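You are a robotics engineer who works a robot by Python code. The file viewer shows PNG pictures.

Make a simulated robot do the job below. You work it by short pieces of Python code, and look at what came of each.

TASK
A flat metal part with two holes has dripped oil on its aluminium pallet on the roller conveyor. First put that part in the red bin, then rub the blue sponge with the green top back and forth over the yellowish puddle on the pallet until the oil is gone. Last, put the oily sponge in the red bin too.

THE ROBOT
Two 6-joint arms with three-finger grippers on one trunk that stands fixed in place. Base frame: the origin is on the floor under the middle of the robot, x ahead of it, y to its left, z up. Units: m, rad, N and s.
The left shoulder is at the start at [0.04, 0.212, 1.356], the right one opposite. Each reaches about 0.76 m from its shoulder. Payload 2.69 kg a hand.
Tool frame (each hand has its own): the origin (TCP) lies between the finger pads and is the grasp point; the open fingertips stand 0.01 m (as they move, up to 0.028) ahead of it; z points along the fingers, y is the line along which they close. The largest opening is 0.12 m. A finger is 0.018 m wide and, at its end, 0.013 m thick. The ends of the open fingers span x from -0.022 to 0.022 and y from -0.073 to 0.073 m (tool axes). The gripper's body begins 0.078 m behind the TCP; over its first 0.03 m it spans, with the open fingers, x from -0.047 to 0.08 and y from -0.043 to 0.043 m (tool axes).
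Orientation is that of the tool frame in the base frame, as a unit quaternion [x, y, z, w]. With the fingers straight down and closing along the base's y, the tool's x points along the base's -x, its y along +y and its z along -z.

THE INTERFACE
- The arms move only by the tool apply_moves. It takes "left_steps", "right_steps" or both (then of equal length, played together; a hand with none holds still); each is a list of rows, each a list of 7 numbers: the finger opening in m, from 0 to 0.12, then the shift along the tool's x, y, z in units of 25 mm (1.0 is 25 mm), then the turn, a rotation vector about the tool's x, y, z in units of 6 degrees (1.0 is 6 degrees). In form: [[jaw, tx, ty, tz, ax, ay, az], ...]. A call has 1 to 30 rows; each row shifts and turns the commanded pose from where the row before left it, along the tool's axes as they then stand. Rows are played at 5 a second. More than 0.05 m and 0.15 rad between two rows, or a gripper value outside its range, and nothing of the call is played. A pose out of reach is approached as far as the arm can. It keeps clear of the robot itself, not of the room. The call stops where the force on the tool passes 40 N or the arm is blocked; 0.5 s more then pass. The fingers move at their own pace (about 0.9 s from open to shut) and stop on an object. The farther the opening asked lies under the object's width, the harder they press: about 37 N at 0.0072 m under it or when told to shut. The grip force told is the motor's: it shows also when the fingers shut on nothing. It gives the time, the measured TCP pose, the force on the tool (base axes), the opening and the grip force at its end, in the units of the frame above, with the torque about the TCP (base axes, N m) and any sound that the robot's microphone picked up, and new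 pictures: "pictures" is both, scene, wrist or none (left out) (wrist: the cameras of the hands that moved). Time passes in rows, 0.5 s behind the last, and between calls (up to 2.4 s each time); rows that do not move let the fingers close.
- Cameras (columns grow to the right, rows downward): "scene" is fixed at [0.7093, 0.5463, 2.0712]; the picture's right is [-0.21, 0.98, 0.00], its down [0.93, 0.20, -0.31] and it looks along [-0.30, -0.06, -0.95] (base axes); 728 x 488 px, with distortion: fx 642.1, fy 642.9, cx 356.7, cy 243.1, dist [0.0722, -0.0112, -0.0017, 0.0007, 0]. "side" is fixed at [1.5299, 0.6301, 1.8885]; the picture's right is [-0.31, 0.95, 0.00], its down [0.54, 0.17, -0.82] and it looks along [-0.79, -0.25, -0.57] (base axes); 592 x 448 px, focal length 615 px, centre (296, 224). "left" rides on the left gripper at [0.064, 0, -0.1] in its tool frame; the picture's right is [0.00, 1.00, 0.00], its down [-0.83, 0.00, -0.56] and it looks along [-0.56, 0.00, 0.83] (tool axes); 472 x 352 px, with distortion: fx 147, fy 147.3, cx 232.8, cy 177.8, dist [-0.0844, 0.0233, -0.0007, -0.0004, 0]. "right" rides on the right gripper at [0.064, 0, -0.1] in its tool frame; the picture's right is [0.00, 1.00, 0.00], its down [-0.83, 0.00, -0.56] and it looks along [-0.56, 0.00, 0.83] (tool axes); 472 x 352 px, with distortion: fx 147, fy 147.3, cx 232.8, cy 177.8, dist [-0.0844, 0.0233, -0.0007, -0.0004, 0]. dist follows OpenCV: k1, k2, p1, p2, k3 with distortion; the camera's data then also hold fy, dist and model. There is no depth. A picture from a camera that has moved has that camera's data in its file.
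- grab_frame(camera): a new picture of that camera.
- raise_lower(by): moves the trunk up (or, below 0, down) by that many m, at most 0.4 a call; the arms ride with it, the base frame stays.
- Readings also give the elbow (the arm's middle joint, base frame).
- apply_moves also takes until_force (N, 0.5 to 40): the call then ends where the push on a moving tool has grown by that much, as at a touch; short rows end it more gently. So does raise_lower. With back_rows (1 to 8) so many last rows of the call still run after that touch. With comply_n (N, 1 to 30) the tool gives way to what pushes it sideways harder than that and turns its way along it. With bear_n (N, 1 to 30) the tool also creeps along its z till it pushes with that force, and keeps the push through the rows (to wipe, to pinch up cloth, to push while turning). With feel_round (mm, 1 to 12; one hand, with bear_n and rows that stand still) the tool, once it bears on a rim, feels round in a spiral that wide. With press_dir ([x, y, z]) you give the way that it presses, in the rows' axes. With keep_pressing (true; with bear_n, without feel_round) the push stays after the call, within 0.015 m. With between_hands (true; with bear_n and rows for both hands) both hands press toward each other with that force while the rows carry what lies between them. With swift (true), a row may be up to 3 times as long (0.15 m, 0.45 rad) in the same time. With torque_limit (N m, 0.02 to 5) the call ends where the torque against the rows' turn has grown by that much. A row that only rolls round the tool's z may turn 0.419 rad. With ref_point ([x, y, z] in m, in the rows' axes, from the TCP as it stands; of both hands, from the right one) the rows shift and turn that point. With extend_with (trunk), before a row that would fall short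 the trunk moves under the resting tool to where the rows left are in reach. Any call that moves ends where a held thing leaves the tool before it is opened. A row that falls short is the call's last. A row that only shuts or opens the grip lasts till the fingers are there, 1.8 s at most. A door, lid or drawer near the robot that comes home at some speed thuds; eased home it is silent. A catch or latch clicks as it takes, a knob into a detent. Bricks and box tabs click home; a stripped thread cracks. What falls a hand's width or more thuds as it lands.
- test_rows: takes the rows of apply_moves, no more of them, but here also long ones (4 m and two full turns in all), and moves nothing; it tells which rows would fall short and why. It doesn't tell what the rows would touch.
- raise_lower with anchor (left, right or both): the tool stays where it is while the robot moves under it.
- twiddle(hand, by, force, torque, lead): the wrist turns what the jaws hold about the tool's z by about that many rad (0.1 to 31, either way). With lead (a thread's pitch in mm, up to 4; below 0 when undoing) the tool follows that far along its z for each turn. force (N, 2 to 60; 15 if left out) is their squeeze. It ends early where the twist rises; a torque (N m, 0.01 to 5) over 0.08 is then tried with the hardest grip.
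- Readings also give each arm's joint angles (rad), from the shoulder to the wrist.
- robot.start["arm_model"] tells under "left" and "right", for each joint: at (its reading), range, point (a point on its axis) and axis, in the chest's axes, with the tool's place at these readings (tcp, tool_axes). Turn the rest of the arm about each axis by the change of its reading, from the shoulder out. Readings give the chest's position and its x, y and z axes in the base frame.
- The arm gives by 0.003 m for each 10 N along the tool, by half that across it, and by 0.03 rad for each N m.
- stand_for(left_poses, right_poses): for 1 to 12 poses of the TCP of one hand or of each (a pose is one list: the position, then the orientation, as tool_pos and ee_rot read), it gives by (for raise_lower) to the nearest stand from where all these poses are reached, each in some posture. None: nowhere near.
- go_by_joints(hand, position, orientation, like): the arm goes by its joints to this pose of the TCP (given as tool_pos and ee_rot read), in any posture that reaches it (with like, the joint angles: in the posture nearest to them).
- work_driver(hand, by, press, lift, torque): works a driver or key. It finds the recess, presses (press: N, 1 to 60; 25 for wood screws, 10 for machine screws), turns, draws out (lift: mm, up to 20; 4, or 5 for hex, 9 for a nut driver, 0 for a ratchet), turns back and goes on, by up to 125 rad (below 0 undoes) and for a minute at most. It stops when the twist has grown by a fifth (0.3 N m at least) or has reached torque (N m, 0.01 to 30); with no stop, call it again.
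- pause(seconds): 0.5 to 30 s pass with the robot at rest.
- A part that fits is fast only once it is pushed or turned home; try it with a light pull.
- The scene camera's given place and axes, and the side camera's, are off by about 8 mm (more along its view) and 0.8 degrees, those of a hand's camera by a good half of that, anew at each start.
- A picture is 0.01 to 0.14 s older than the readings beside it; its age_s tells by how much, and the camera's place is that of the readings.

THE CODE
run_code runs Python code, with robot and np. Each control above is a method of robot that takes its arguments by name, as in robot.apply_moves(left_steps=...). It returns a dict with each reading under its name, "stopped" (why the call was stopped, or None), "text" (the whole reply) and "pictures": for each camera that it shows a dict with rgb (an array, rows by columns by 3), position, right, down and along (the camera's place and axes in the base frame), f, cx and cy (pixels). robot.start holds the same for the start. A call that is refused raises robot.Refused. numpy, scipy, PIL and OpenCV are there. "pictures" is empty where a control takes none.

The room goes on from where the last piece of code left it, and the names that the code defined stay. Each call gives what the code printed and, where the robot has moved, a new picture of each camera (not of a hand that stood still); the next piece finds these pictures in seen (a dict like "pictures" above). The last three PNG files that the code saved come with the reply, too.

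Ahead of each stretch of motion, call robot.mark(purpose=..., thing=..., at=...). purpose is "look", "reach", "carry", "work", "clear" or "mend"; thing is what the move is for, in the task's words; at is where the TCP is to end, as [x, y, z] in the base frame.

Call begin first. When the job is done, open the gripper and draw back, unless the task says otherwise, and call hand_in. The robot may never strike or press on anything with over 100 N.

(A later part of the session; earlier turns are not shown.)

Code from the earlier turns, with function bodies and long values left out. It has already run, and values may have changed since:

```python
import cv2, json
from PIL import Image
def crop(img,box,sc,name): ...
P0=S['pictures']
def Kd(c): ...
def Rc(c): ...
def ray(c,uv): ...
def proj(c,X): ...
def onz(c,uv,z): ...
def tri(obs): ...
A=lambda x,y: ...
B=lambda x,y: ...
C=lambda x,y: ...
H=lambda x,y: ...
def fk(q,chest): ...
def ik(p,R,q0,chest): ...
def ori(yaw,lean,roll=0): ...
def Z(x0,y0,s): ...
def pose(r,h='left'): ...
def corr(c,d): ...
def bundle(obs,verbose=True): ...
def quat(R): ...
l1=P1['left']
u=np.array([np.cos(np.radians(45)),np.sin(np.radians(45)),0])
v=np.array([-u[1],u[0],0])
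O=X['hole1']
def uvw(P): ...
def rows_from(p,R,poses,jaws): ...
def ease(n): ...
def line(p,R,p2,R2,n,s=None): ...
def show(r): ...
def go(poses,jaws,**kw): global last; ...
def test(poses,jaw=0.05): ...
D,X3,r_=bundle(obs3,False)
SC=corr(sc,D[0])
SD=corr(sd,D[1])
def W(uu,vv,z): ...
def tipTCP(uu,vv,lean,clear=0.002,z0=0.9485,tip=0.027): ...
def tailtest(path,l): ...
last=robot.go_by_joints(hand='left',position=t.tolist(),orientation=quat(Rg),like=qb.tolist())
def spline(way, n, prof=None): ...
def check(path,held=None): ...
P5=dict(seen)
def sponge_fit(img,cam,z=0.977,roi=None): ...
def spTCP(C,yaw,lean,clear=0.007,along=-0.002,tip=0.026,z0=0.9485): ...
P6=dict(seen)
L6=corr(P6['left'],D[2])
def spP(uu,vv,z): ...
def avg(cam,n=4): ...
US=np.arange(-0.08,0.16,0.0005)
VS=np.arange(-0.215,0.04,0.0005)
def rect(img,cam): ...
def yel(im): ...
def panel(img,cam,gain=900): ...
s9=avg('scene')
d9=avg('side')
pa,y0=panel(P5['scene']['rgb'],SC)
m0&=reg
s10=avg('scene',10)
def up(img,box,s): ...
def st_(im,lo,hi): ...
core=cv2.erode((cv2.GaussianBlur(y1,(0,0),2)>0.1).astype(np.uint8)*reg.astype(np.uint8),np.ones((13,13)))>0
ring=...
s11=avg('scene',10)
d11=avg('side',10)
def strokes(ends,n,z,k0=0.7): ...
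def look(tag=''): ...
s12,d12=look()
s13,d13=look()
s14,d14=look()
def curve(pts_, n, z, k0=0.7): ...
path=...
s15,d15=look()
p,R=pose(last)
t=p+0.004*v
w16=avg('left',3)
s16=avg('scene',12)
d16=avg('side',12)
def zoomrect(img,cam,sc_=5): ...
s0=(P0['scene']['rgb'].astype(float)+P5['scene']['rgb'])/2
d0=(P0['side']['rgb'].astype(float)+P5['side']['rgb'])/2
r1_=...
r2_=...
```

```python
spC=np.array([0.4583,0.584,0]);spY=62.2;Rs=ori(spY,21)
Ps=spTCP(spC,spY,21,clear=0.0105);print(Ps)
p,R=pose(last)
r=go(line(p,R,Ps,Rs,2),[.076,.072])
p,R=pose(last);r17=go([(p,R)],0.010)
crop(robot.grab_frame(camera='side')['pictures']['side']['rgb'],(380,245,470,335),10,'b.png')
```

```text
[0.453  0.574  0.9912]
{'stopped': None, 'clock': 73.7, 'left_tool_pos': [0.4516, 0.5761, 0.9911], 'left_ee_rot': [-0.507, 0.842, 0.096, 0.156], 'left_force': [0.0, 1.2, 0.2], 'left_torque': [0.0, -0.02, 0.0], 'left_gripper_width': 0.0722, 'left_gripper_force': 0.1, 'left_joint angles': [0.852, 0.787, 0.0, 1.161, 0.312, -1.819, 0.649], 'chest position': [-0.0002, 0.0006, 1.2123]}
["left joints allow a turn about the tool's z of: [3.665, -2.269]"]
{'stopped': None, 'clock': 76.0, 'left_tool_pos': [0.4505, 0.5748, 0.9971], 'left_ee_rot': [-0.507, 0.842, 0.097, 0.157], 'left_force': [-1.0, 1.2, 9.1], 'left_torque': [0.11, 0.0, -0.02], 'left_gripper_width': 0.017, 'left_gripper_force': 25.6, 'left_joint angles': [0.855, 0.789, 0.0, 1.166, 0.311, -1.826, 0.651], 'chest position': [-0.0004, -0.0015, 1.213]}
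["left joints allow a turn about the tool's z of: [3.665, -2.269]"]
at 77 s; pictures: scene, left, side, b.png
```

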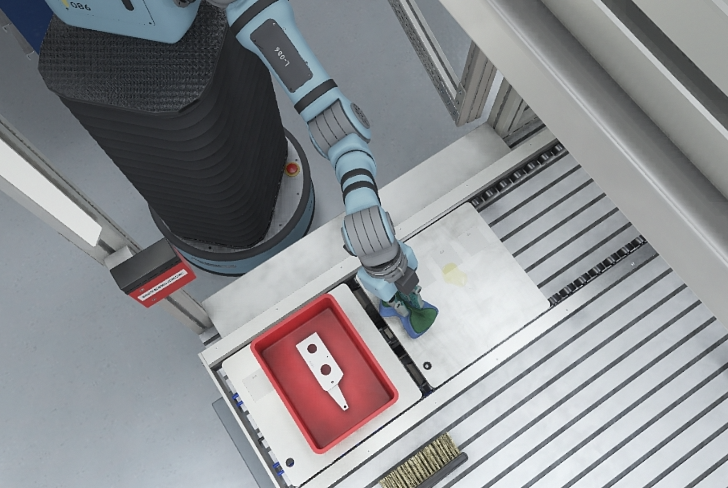

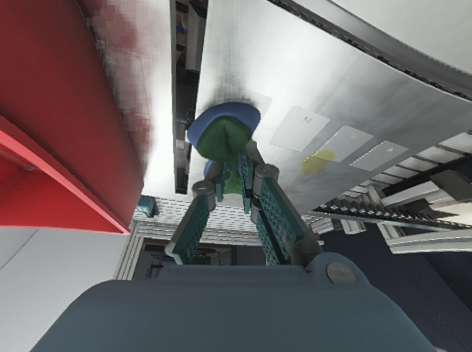

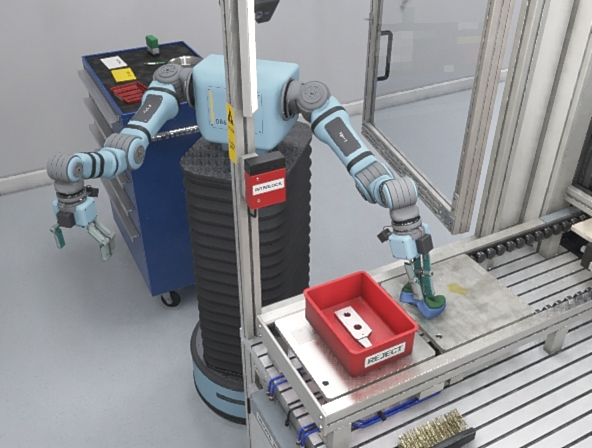

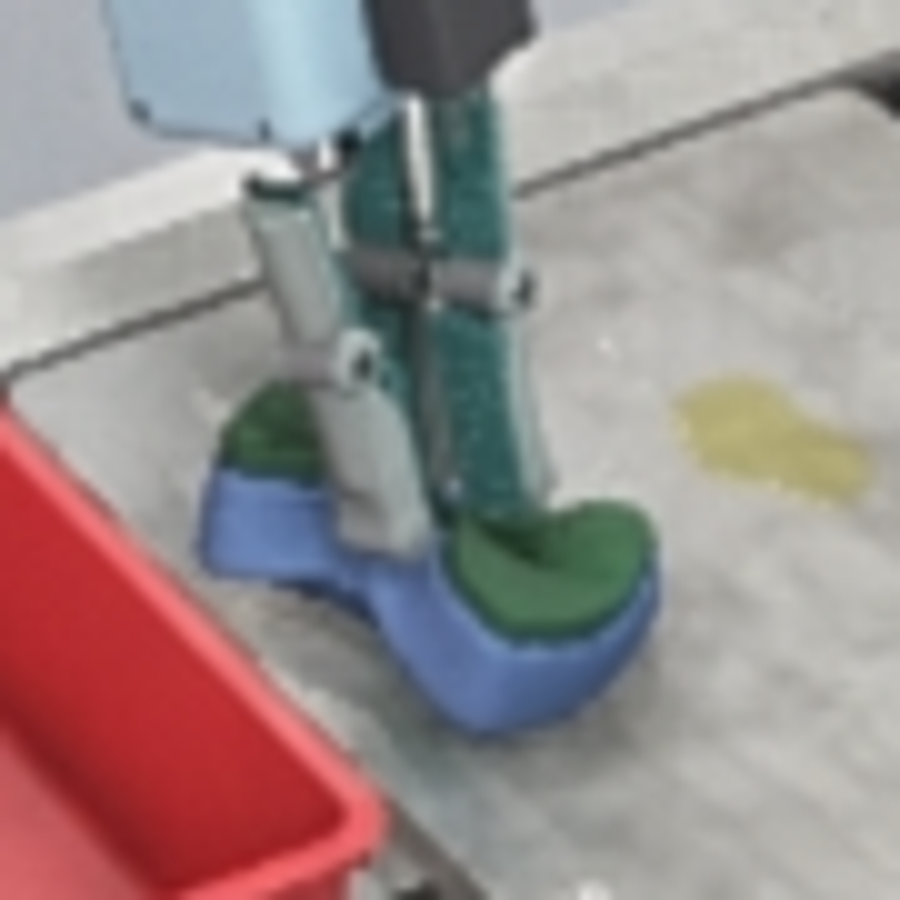

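```python
p,R=pose(last);off=uvw(Ps)-uvw(spC);off[2]=0
st=spP(0.019,-0.085,1.004)
way=[(p,spY,21),(p+0.006*v+[0,0,.016],spY,21),((p+st)/2*np.array([1,1,0])+[0,0,1.02],spY,21),(st-0.006*v+[0,0,.011],spY,21),(st,spY,21)]
path=spline(way,6)
robot.mark(purpose="carry",thing="blue sponge with the green top",at=st.tolist())
r=go(path,0.010);print(uvw(pose(last)[0]))
if r['stopped'] is None:
    p,R=pose(last)
    path=strokes([(.019,-.034),(.019,-.104),(.019,-.034),(.019,-.104),(.019,-.034),(.019,-.104),(.022,-.006)],[4,4,4,4,4,4,6],p[2],k0=0.5)
    robot.mark(purpose="work",thing="yellowish puddle on the pallet",at=path[-1][0].tolist())
    r18=go(path,0.010,bear_n=20,press_dir=(R.T@np.array([0,0,-1.])).tolist());print(uvw(pose(last)[0]))
    s18,d18=look()
    Image.fromarray(st_(up(d18['rgb'],(440,248,510,308),16),20,220)).save('b.png')
```

```text
{'stopped': None, 'clock': 78.2, 'left_tool_pos': [0.3866, 0.6333, 1.0025], 'left_ee_rot': [-0.506, 0.843, 0.092, 0.157], 'left_force': [2.1, -1.9, 8.5], 'left_torque': [-0.04, -0.09, 0.02], 'left_gripper_width': 0.0114, 'left_gripper_force': 5.6, 'left_joint angles': [0.654, 1.075, 0.0, 1.216, 0.648, -1.744, 0.661], 'chest position': [-0.0009, -0.0025, 1.2134]}
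["left joints allow a turn about the tool's z of: [3.665, -2.269]"]
[ 0.0093 -0.0899  1.0025]
{'stopped': None, 'clock': 84.7, 'left_tool_pos': [0.3298, 0.6881, 0.9971], 'left_ee_rot': [-0.508, 0.841, 0.089, 0.16], 'left_force': [3.6, -6.1, 20.0], 'left_torque': [-0.33, -0.33, -0.01], 'left_gripper_width': 0.0114, 'left_gripper_force': 8.8, 'left_joint angles': [0.374, 1.323, 0.0, 1.108, 0.984, -1.492, 0.614], 'chest position': [-0.0008, -0.0057, 1.2125]}
["left joints allow a turn about the tool's z of: [3.491, -2.269]"]
[ 0.0078 -0.0109  0.9971]
area 0.7462039045553145 yellow 0.13781013 0.18958157
at 85 s; pictures: scene, left, side, a.png, b.png
```

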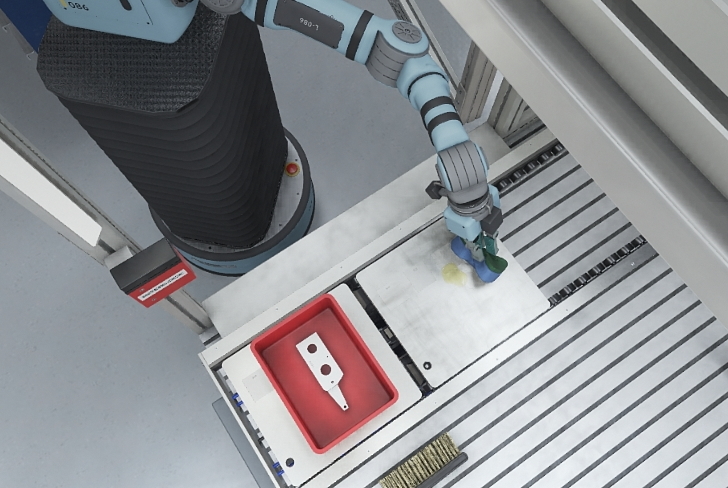

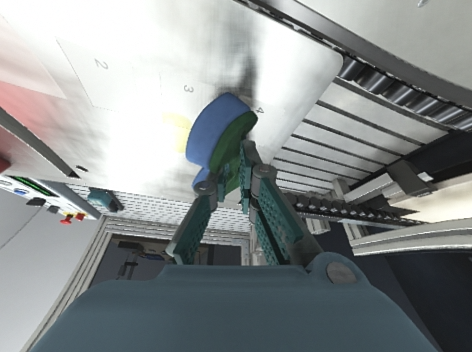

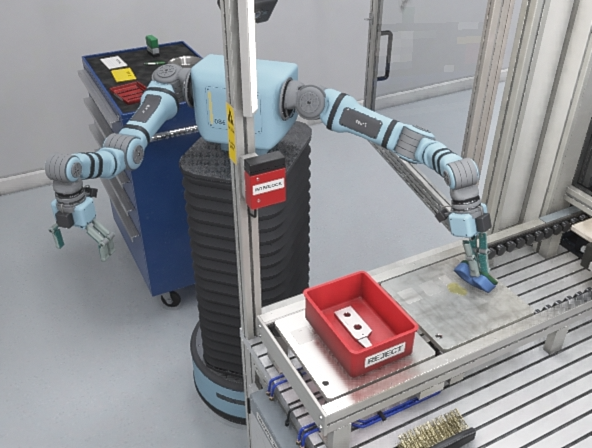

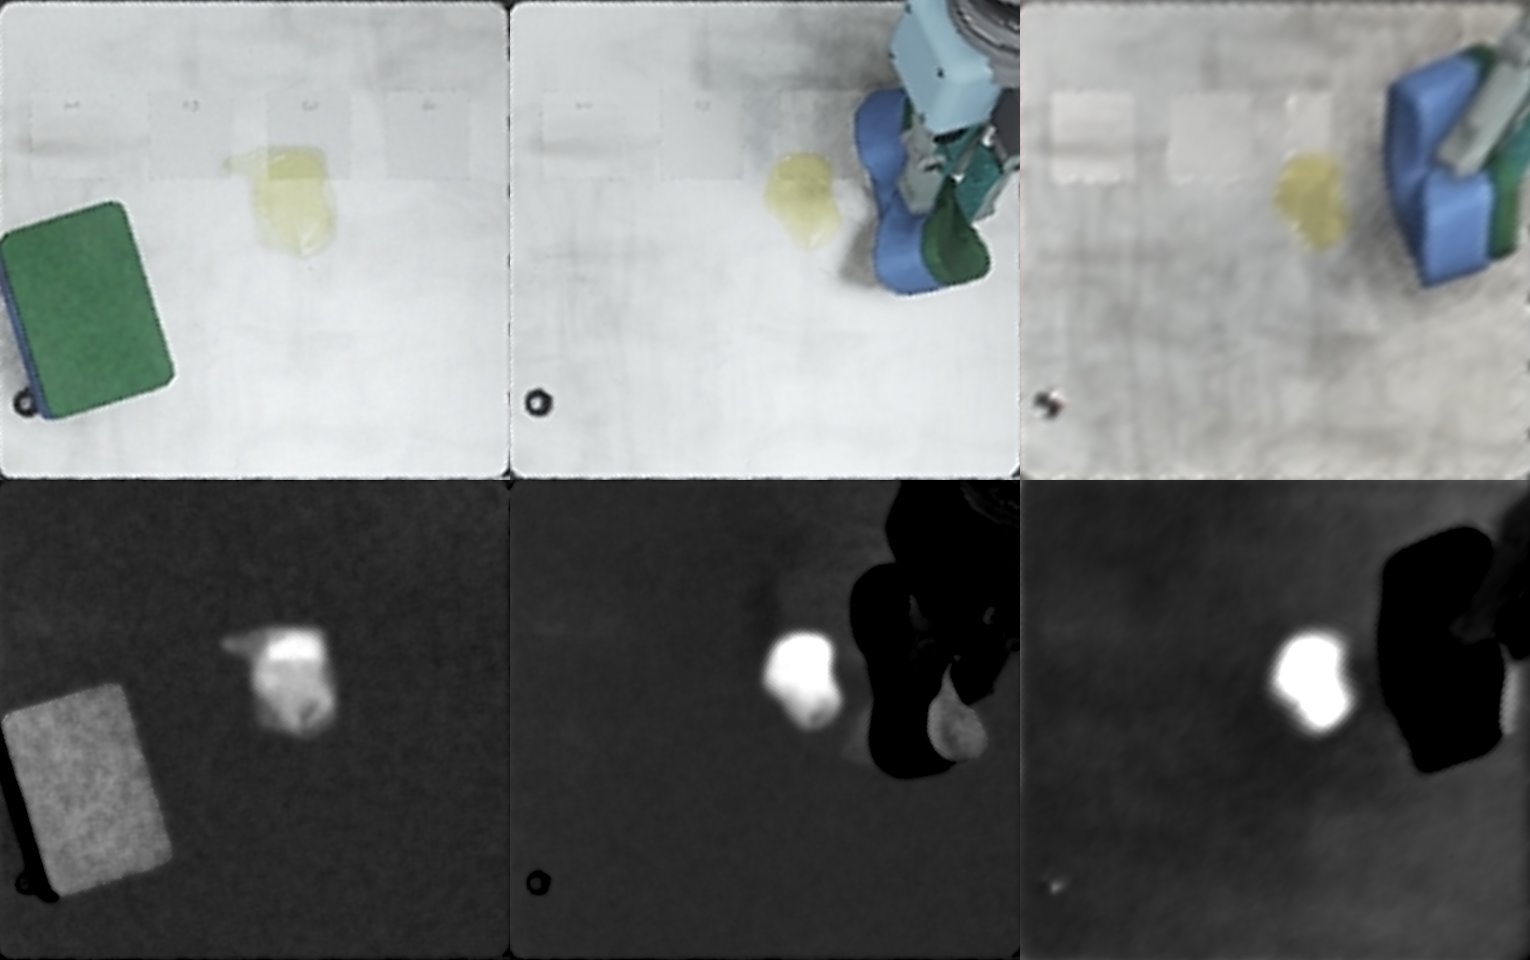

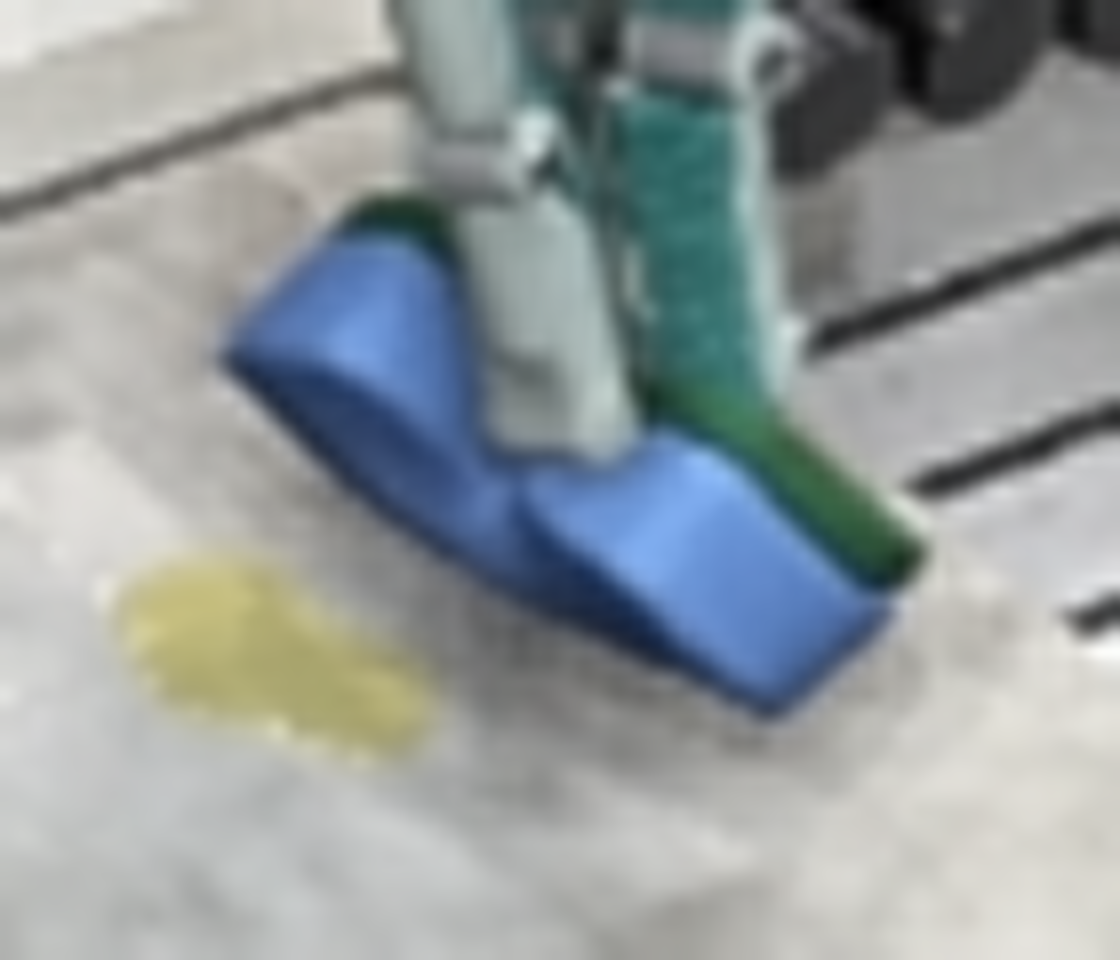

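```python
b=Z(440,248,16)
print('far bottom',uvw(onz(SD,b(775,715),0.9485)),'near',uvw(onz(SD,b(500,585),0.9485)))
w18=avg('left',3);W18=corr(w18,D[2])
crop(w18['rgb'].astype(np.uint8),(160,75,300,215),7,'a.png')
Image.fromarray(st_(up(s18['rgb'],(440,225,520,295),14),20,230)).save('c.png')
print(uvw(pose(last)[0]))
```

```text
far bottom [ 0.0631 -0.0123  0.9485] near [ 0.0225 -0.0282  0.9485]
[ 0.0078 -0.0109  0.9971]
at 85 s; pictures: a.png, c.png
```

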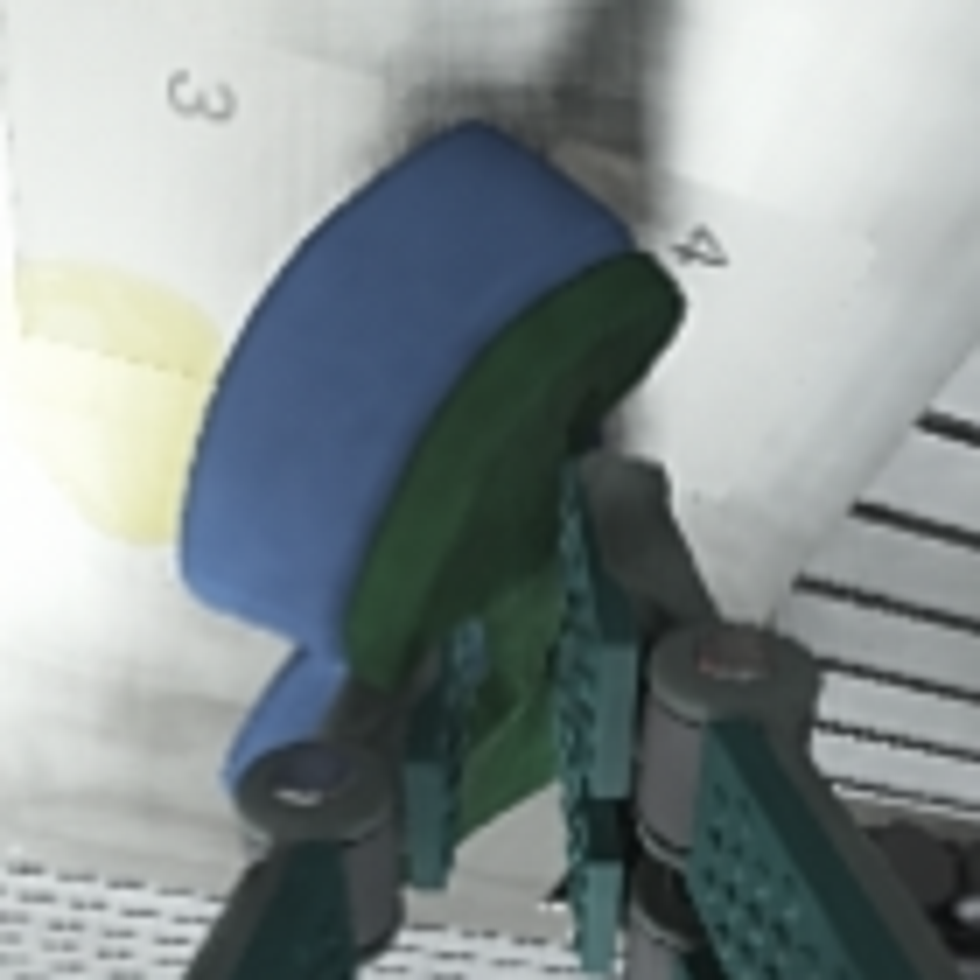

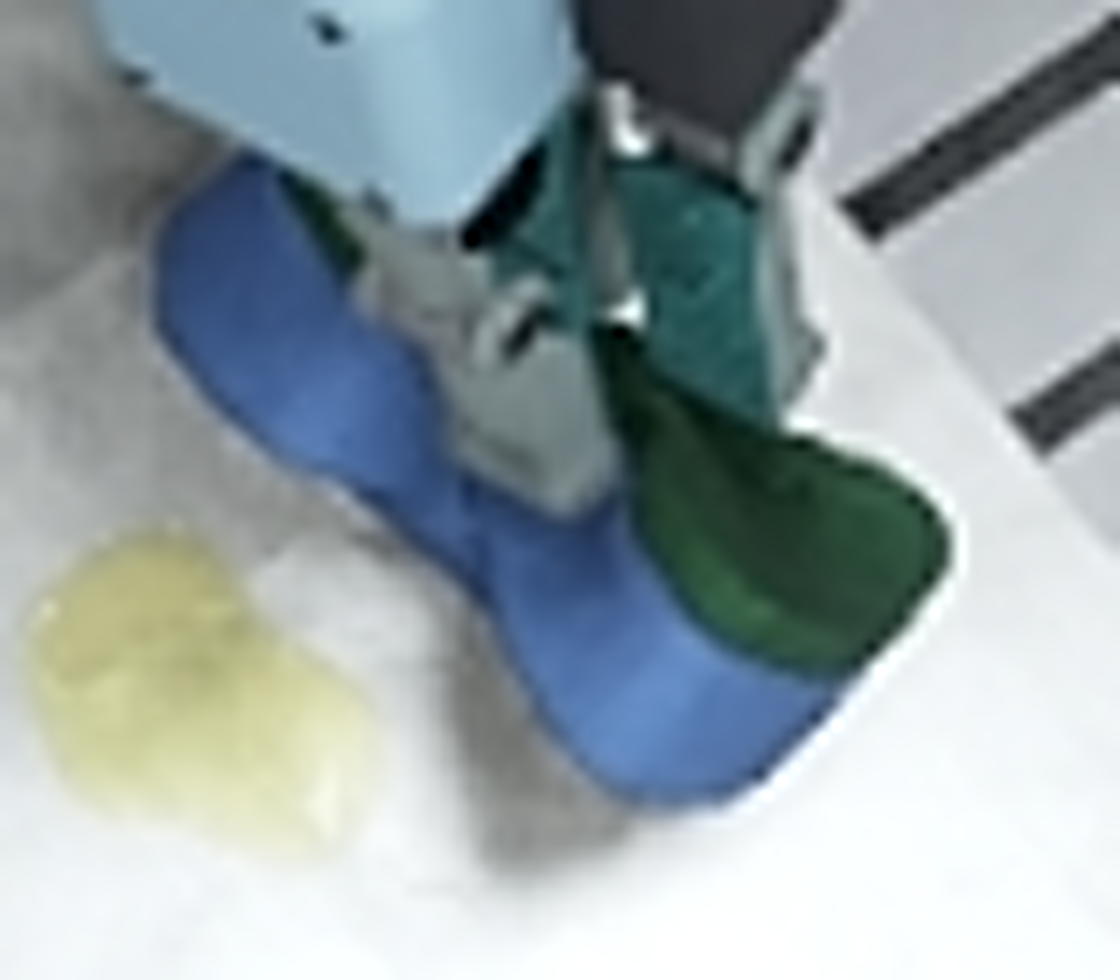

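```python
p,R=pose(last)
t=p-0.045*v
robot.mark(purpose="mend",thing="blue sponge with the green top",at=t.tolist())
r19=go(line(p,R,t,R,8),[.010,.010,.010,.014,.019,.024,.029,.034],bear_n=4,press_dir=(R.T@np.array([0,0,-1.])).tolist());print(uvw(pose(last)[0]))
crop(robot.grab_frame(camera='side')['pictures']['side']['rgb'],(420,240,510,320),11,'b.png')
```

```text
{'stopped': None, 'clock': 86.8, 'left_tool_pos': [0.3594, 0.6609, 0.9965], 'left_ee_rot': [-0.509, 0.841, 0.1, 0.153], 'left_force': [-2.9, 1.9, 10.8], 'left_torque': [0.16, 0.22, -0.03], 'left_gripper_width': 0.0355, 'left_gripper_force': 5.0, 'left_joint angles': [0.553, 1.173, 0.0, 1.175, 0.754, -1.655, 0.642], 'chest position': [-0.0015, -0.0013, 1.2124]}
["left joints allow a turn about the tool's z of: [3.665, -2.269]"]
[ 0.0095 -0.0511  0.9965]
at 88 s; pictures: scene, left, side, b.png
```

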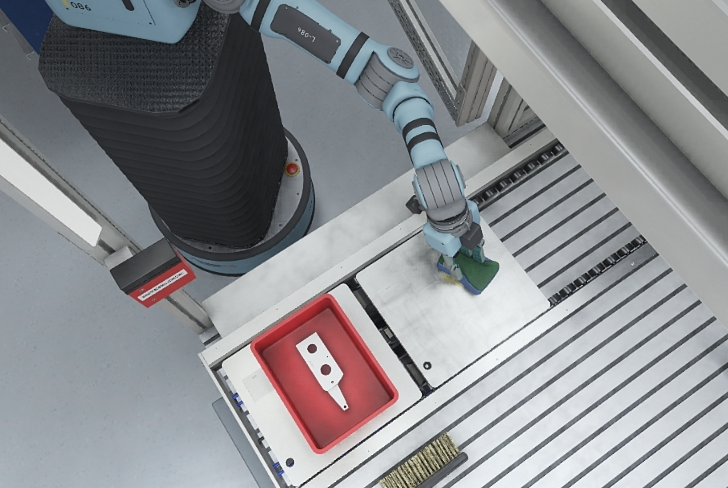

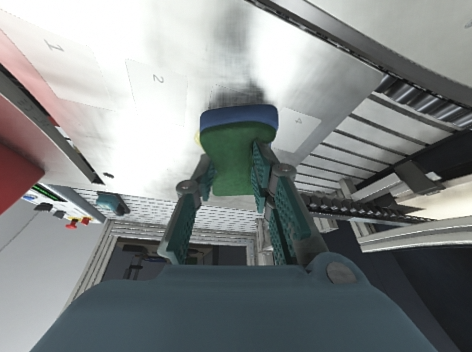

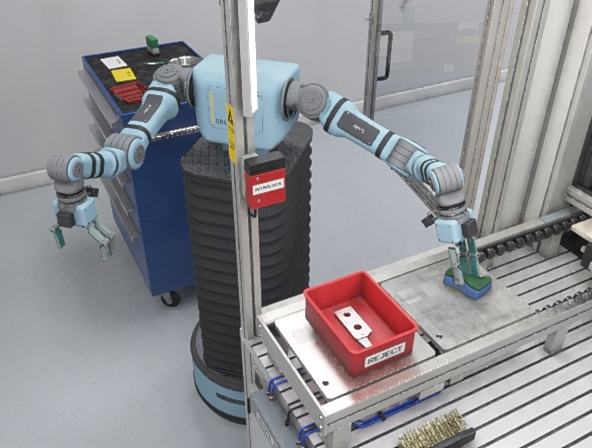

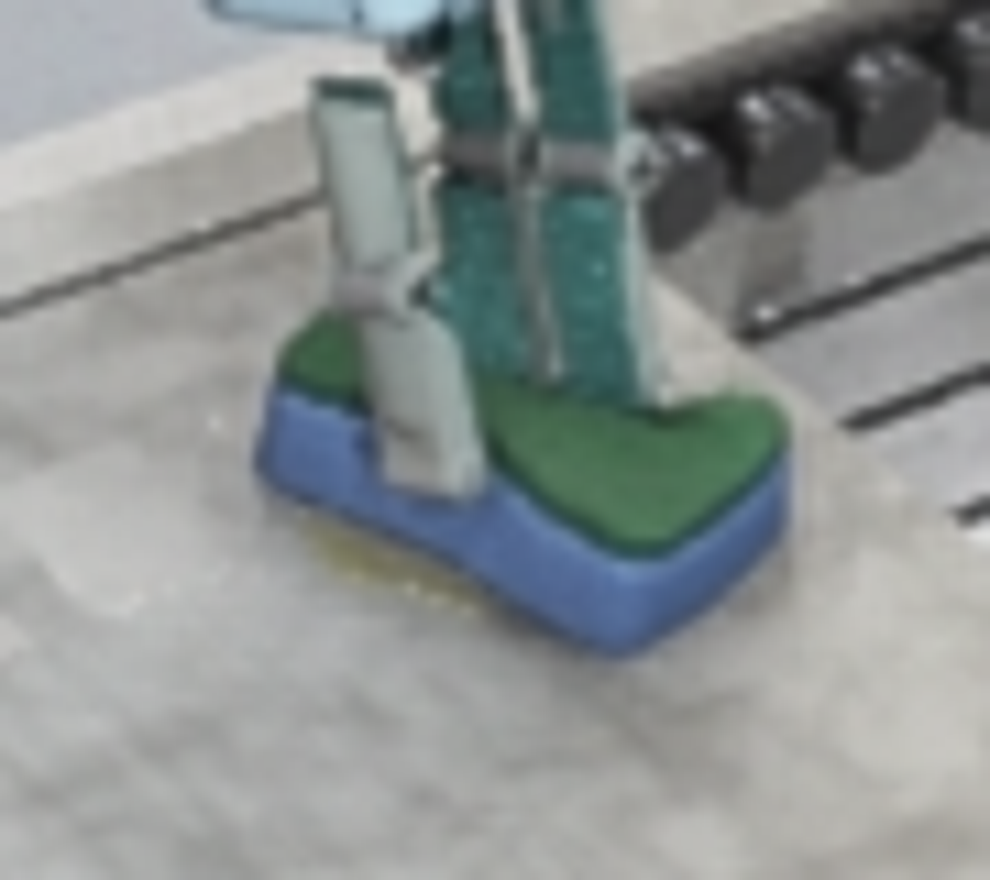

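```python
s19=avg('scene',4);d19=avg('side',4);w19=avg('left',3)
def topview(img,cam,z):
    UU,VV=np.meshgrid(US,VS,indexing='ij');Pw=O[None,None]+UU[...,None]*u+VV[...,None]*v;Pw[...,2]=z
    uv=proj(cam,Pw.reshape(-1,3)).reshape(UU.shape+(2,)).astype(np.float32)
    im=cv2.remap(img.astype(np.float32),uv[...,0],uv[...,1],cv2.INTER_CUBIC).clip(0,255).astype(np.uint8)
    cv2.circle(im,(int((-.069+.215)/.0005),int((.019+.08)/.0005)),4,(255,0,0),-1);return im
Image.fromarray(np.hstack([topview(s19['rgb'],SC,.979),topview(d19['rgb'],SD,.979),topview(w19['rgb'],corr(w19,D[2]),.981)])).save('a.png')
```

```text
at 98 s; pictures: a.png
```

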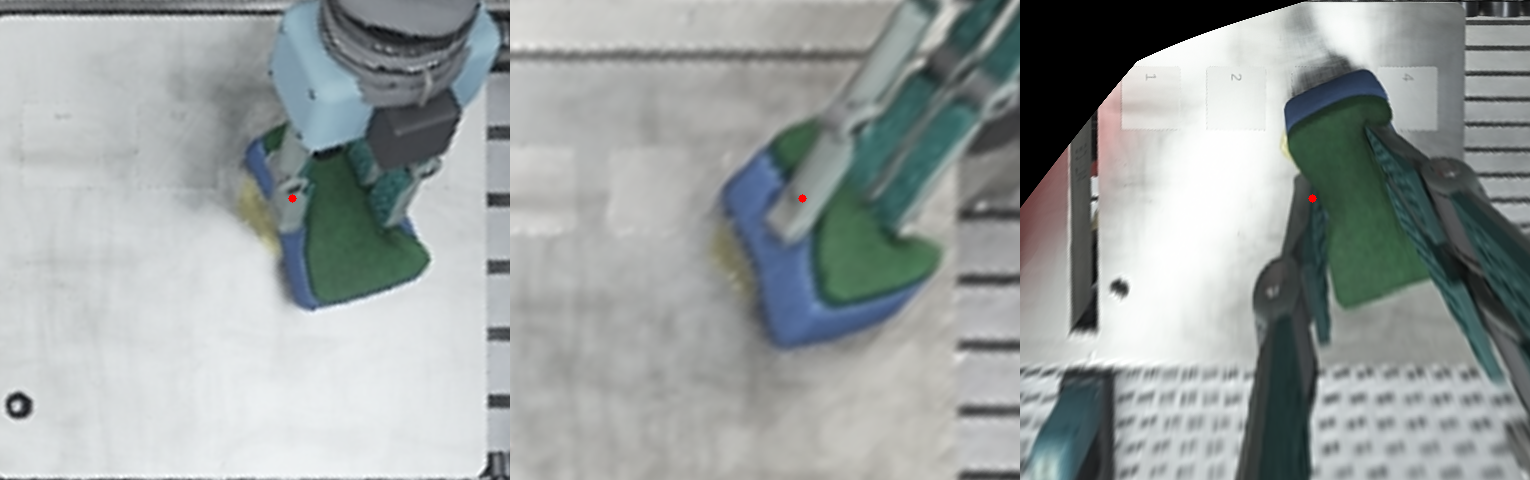

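```python
off=np.array([-0.011,-0.0066,0])
p,R=pose(last)
ends=[(.019,-.069)]+[(.019+s_*.015,-.069+s_*.004) for s_ in [1,-1]*5+[1]]+[(.021,-.15)]
path=strokes(ends,[2]+[2]*11+[6],p[2],k0=0.7)
robot.mark(purpose="work",thing="yellowish puddle on the pallet",at=path[-1][0].tolist())
r20=go(path,0.034,bear_n=9,press_dir=(R.T@np.array([0,0,-1.])).tolist());print(uvw(pose(last)[0]))
def look1():
    s_=avg('scene',1);d_=avg('side',1)
    pe,y4=panel(s_['rgb'],SC);pf,y5=panel(d_['rgb'],SD)
    Image.fromarray(np.hstack([pa,pe,pf])).save('a.png');print('yellow',y4[m0].mean(),y5[m0].mean());return s_,d_
s20,d20=look1()
```

```text
{'stopped': None, 'clock': 104.6, 'left_tool_pos': [0.4323, 0.5875, 0.997], 'left_ee_rot': [-0.508, 0.842, 0.099, 0.154], 'left_force': [-2.6, 3.6, 8.9], 'left_torque': [0.2, 0.25, -0.02], 'left_gripper_width': 0.0355, 'left_gripper_force': 6.7, 'left_joint angles': [0.806, 0.852, 0.0, 1.199, 0.382, -1.831, 0.656], 'chest position': [-0.0014, -0.0014, 1.2124]}
["left joints allow a turn about the tool's z of: [3.665, -2.269]"]
[ 0.0092 -0.1546  0.997 ]
yellow 0.07708402 0.17343085
at 105 s; pictures: scene, left, side, a.png
```

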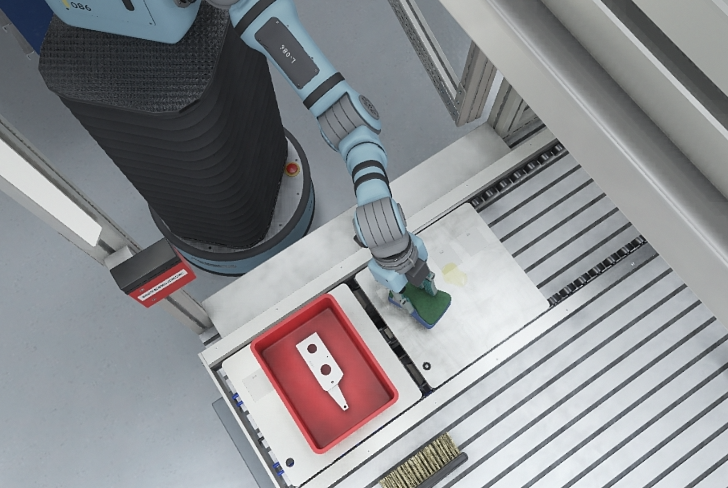

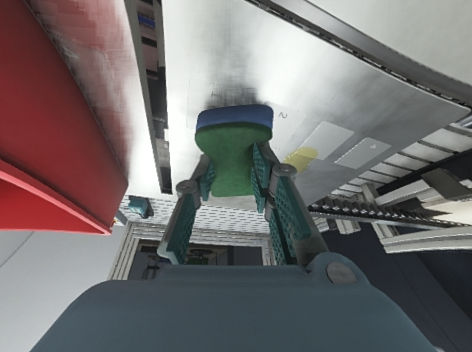

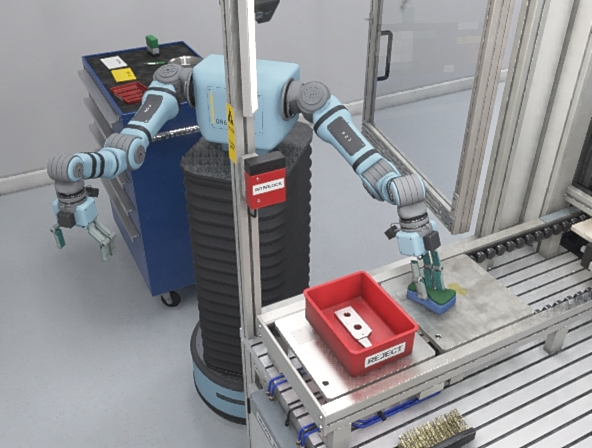

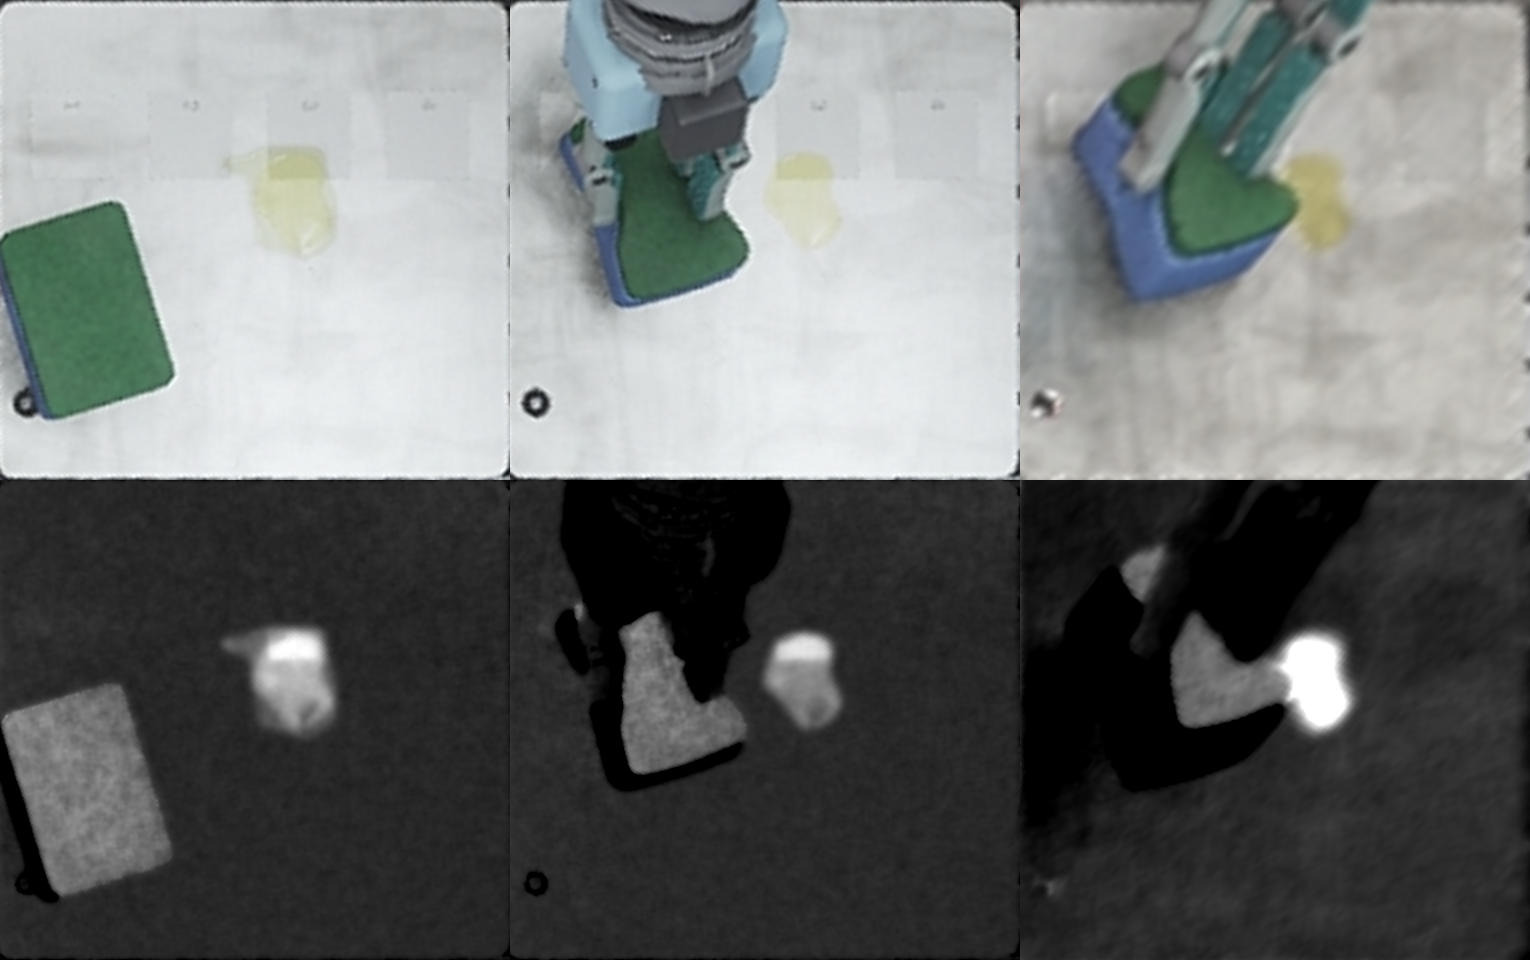

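```python
def cent(wt,us,vs):
    sel=np.ix_((US>us[0])&(US<us[1]),(VS>vs[0])&(VS<vs[1]));w_=wt[sel].clip(0,None)
    UU,VV=np.meshgrid(US,VS,indexing='ij');return np.array([(UU[sel]*w_).sum(),(VV[sel]*w_).sum()])/w_.sum()*1000
for nm,s_ in [('P5',P5['scene']),('9',s9),('10',s10),('11',s11),('12',s12),('13',s13),('14',s14),('15',s15),('16',s16),('18',s18),('20',s20)]:
    im=rect(s_['rgb'],SC);y=yel(im);y=cv2.GaussianBlur(y-np.median(y),(0,0),1.5)
    print(nm,'pin',cent(120-im.mean(2),(.11,.133),(-.211,-.192)).round(2),'patch',cent((y>0.045)*1.,(-.012,.05),(-.093,-.046)).round(2),'core rgb',im[core].mean(0).round(1))
for nm,d_ in [('9',d9),('11',d11),('12',d12),('13',d13),('14',d14),('15',d15),('16',d16),('18',d18)]:
    im=rect(d_['rgb'],SD);c_=im[core].mean(0);print(nm,c_.round(1),round(c_[2]/c_[0],3))
```

```text
P5 pin [ 119.88 -199.98] patch [ 18.33 -69.2 ] core rgb [202.5 205.9 172.9]
9 pin [ 121.33 -201.58] patch [ 18.58 -68.03] core rgb [182.2 183.7 144.4]
10 pin [ 121.31 -201.55] patch [ 18.66 -68.04] core rgb [169.4 170.8 132.9]
11 pin [ 121.31 -201.57] patch [ 18.62 -68.04] core rgb [178.4 179.9 140.5]
12 pin [ 121.43 -202.31] patch [ 19.   -68.88] core rgb [122.  124.3  94.2]
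13 pin [ 121.21 -200.55] patch [ 18.65 -68.17] core rgb [172.2 173.7 134.7]
14 pin [ 121.38 -200.86] patch [ 19.07 -68.9 ] core rgb [142.7 144.4 108.7]
15 pin [ 121.57 -200.89] patch [ 18.39 -68.18] core rgb [210.4 212.4 188. ]
16 pin [ 121.41 -200.74] patch [ 18.37 -68.23] core rgb [210.4 212.5 188.2]
18 pin [ 121.12 -200.49] patch [ 18.28 -68.03] core rgb [183.6 184.8 144.7]
20 pin [ 121.42 -202.33] patch [ 18.43 -68.19] core rgb [210.2 212.2 187.7]
9 [160.2 156.5 113.2] 0.707
11 [157.6 154.  111.6] 0.708
12 [155.6 150.8 109.2] 0.701
13 [159.4 155.4 112.2] 0.704
14 [156.5 151.3 109.2] 0.698
15 [176.9 170.3 120.6] 0.682
16 [177.6 170.9 121. ] 0.682
18 [162.2 158.1 114.5] 0.706
at 105 s; pictures: none, as the robot has not moved
```

```python
p,R=pose(last);dn=(R.T@np.array([0,0,-1.])).tolist()
off=np.array([-0.011,-0.003,0])
path=strokes([(.019,-.069),(.040,-.064),(-.002,-.074),(.019,-.069)],[13,4,8,5],p[2],k0=0.85)
robot.mark(purpose="work",thing="yellowish puddle on the pallet",at=path[-1][0].tolist())
r21=go(path,0.034,bear_n=2.5,press_dir=dn);print(uvw(pose(last)[0]))
```

```text
{'stopped': None, 'clock': 111.1, 'left_tool_pos': [0.3762, 0.6436, 1.0067], 'left_ee_rot': [-0.507, 0.843, 0.092, 0.152], 'left_force': [-0.7, -0.5, 3.3], 'left_torque': [-0.01, 0.06, 0.04], 'left_gripper_width': 0.0353, 'left_gripper_force': 3.7, 'left_joint angles': [0.639, 1.112, 0.0, 1.201, 0.684, -1.735, 0.648], 'chest position': [-0.0004, -0.001, 1.2122]}
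["left joints allow a turn about the tool's z of: [3.665, -2.269]"]
[ 0.0092 -0.0752  1.0067]
at 111 s; pictures: scene, left, side
```

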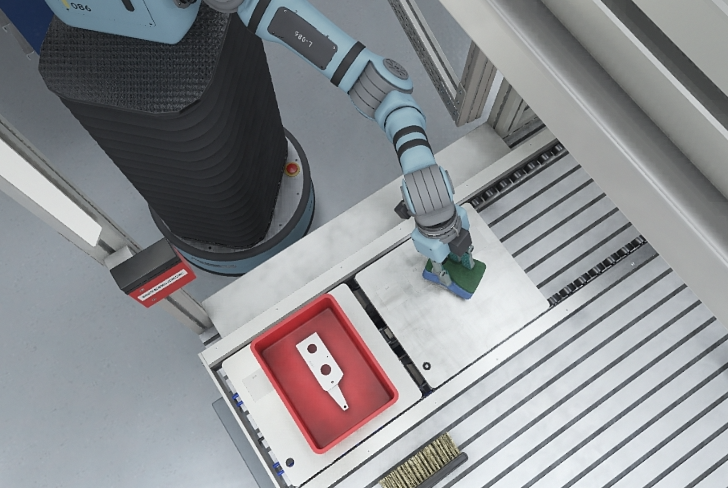

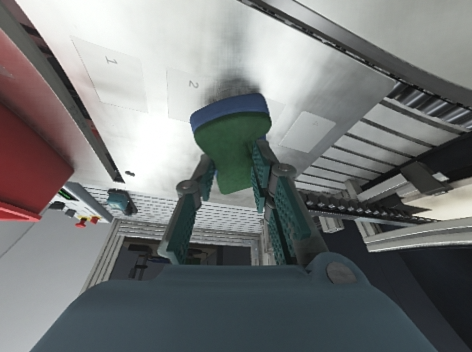

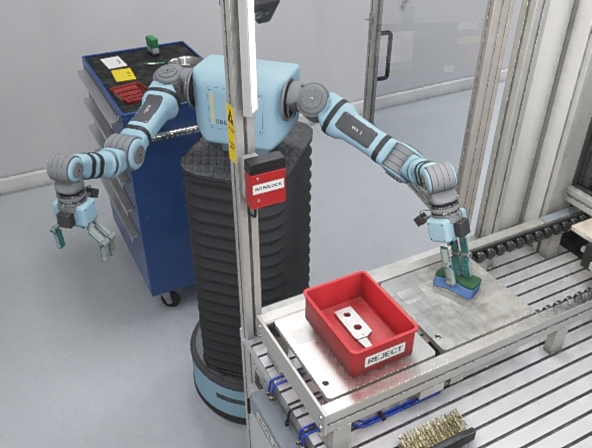

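```python
p,R=pose(last);dn=(R.T@np.array([0,0,-1.])).tolist()
ends=[(.019,-.069)]+[(.019+s_*.030,-.069+s_*.010) for s_ in [1,-1]*5+[1]]+[(.025,-.15)]
path=strokes(ends,[2]+[2]*11+[6],p[2],k0=0.7);test(path,.034)
robot.mark(purpose="work",thing="yellowish puddle on the pallet",at=path[-1][0].tolist())
r22=go(path,0.034,bear_n=22,press_dir=dn);print(uvw(pose(last)[0]))
s22,d22=look1()
```

```text
every row is in reach
{'stopped': None, 'clock': 117.6, 'left_tool_pos': [0.4289, 0.5943, 0.9894], 'left_ee_rot': [-0.506, 0.842, 0.106, 0.156], 'left_force': [-5.4, 9.1, 22.7], 'left_torque': [0.52, 0.58, -0.07], 'left_gripper_width': 0.0358, 'left_gripper_force': 9.7, 'left_joint angles': [0.792, 0.855, 0.0, 1.173, 0.37, -1.794, 0.644], 'chest position': [-0.0044, -0.0014, 1.2123]}
["left joints allow a turn about the tool's z of: [3.665, -2.269]"]
[ 0.0116 -0.1473  0.9894]
yellow 0.078005254 0.07591552
at 118 s; pictures: scene, right, left, side, a.png
```

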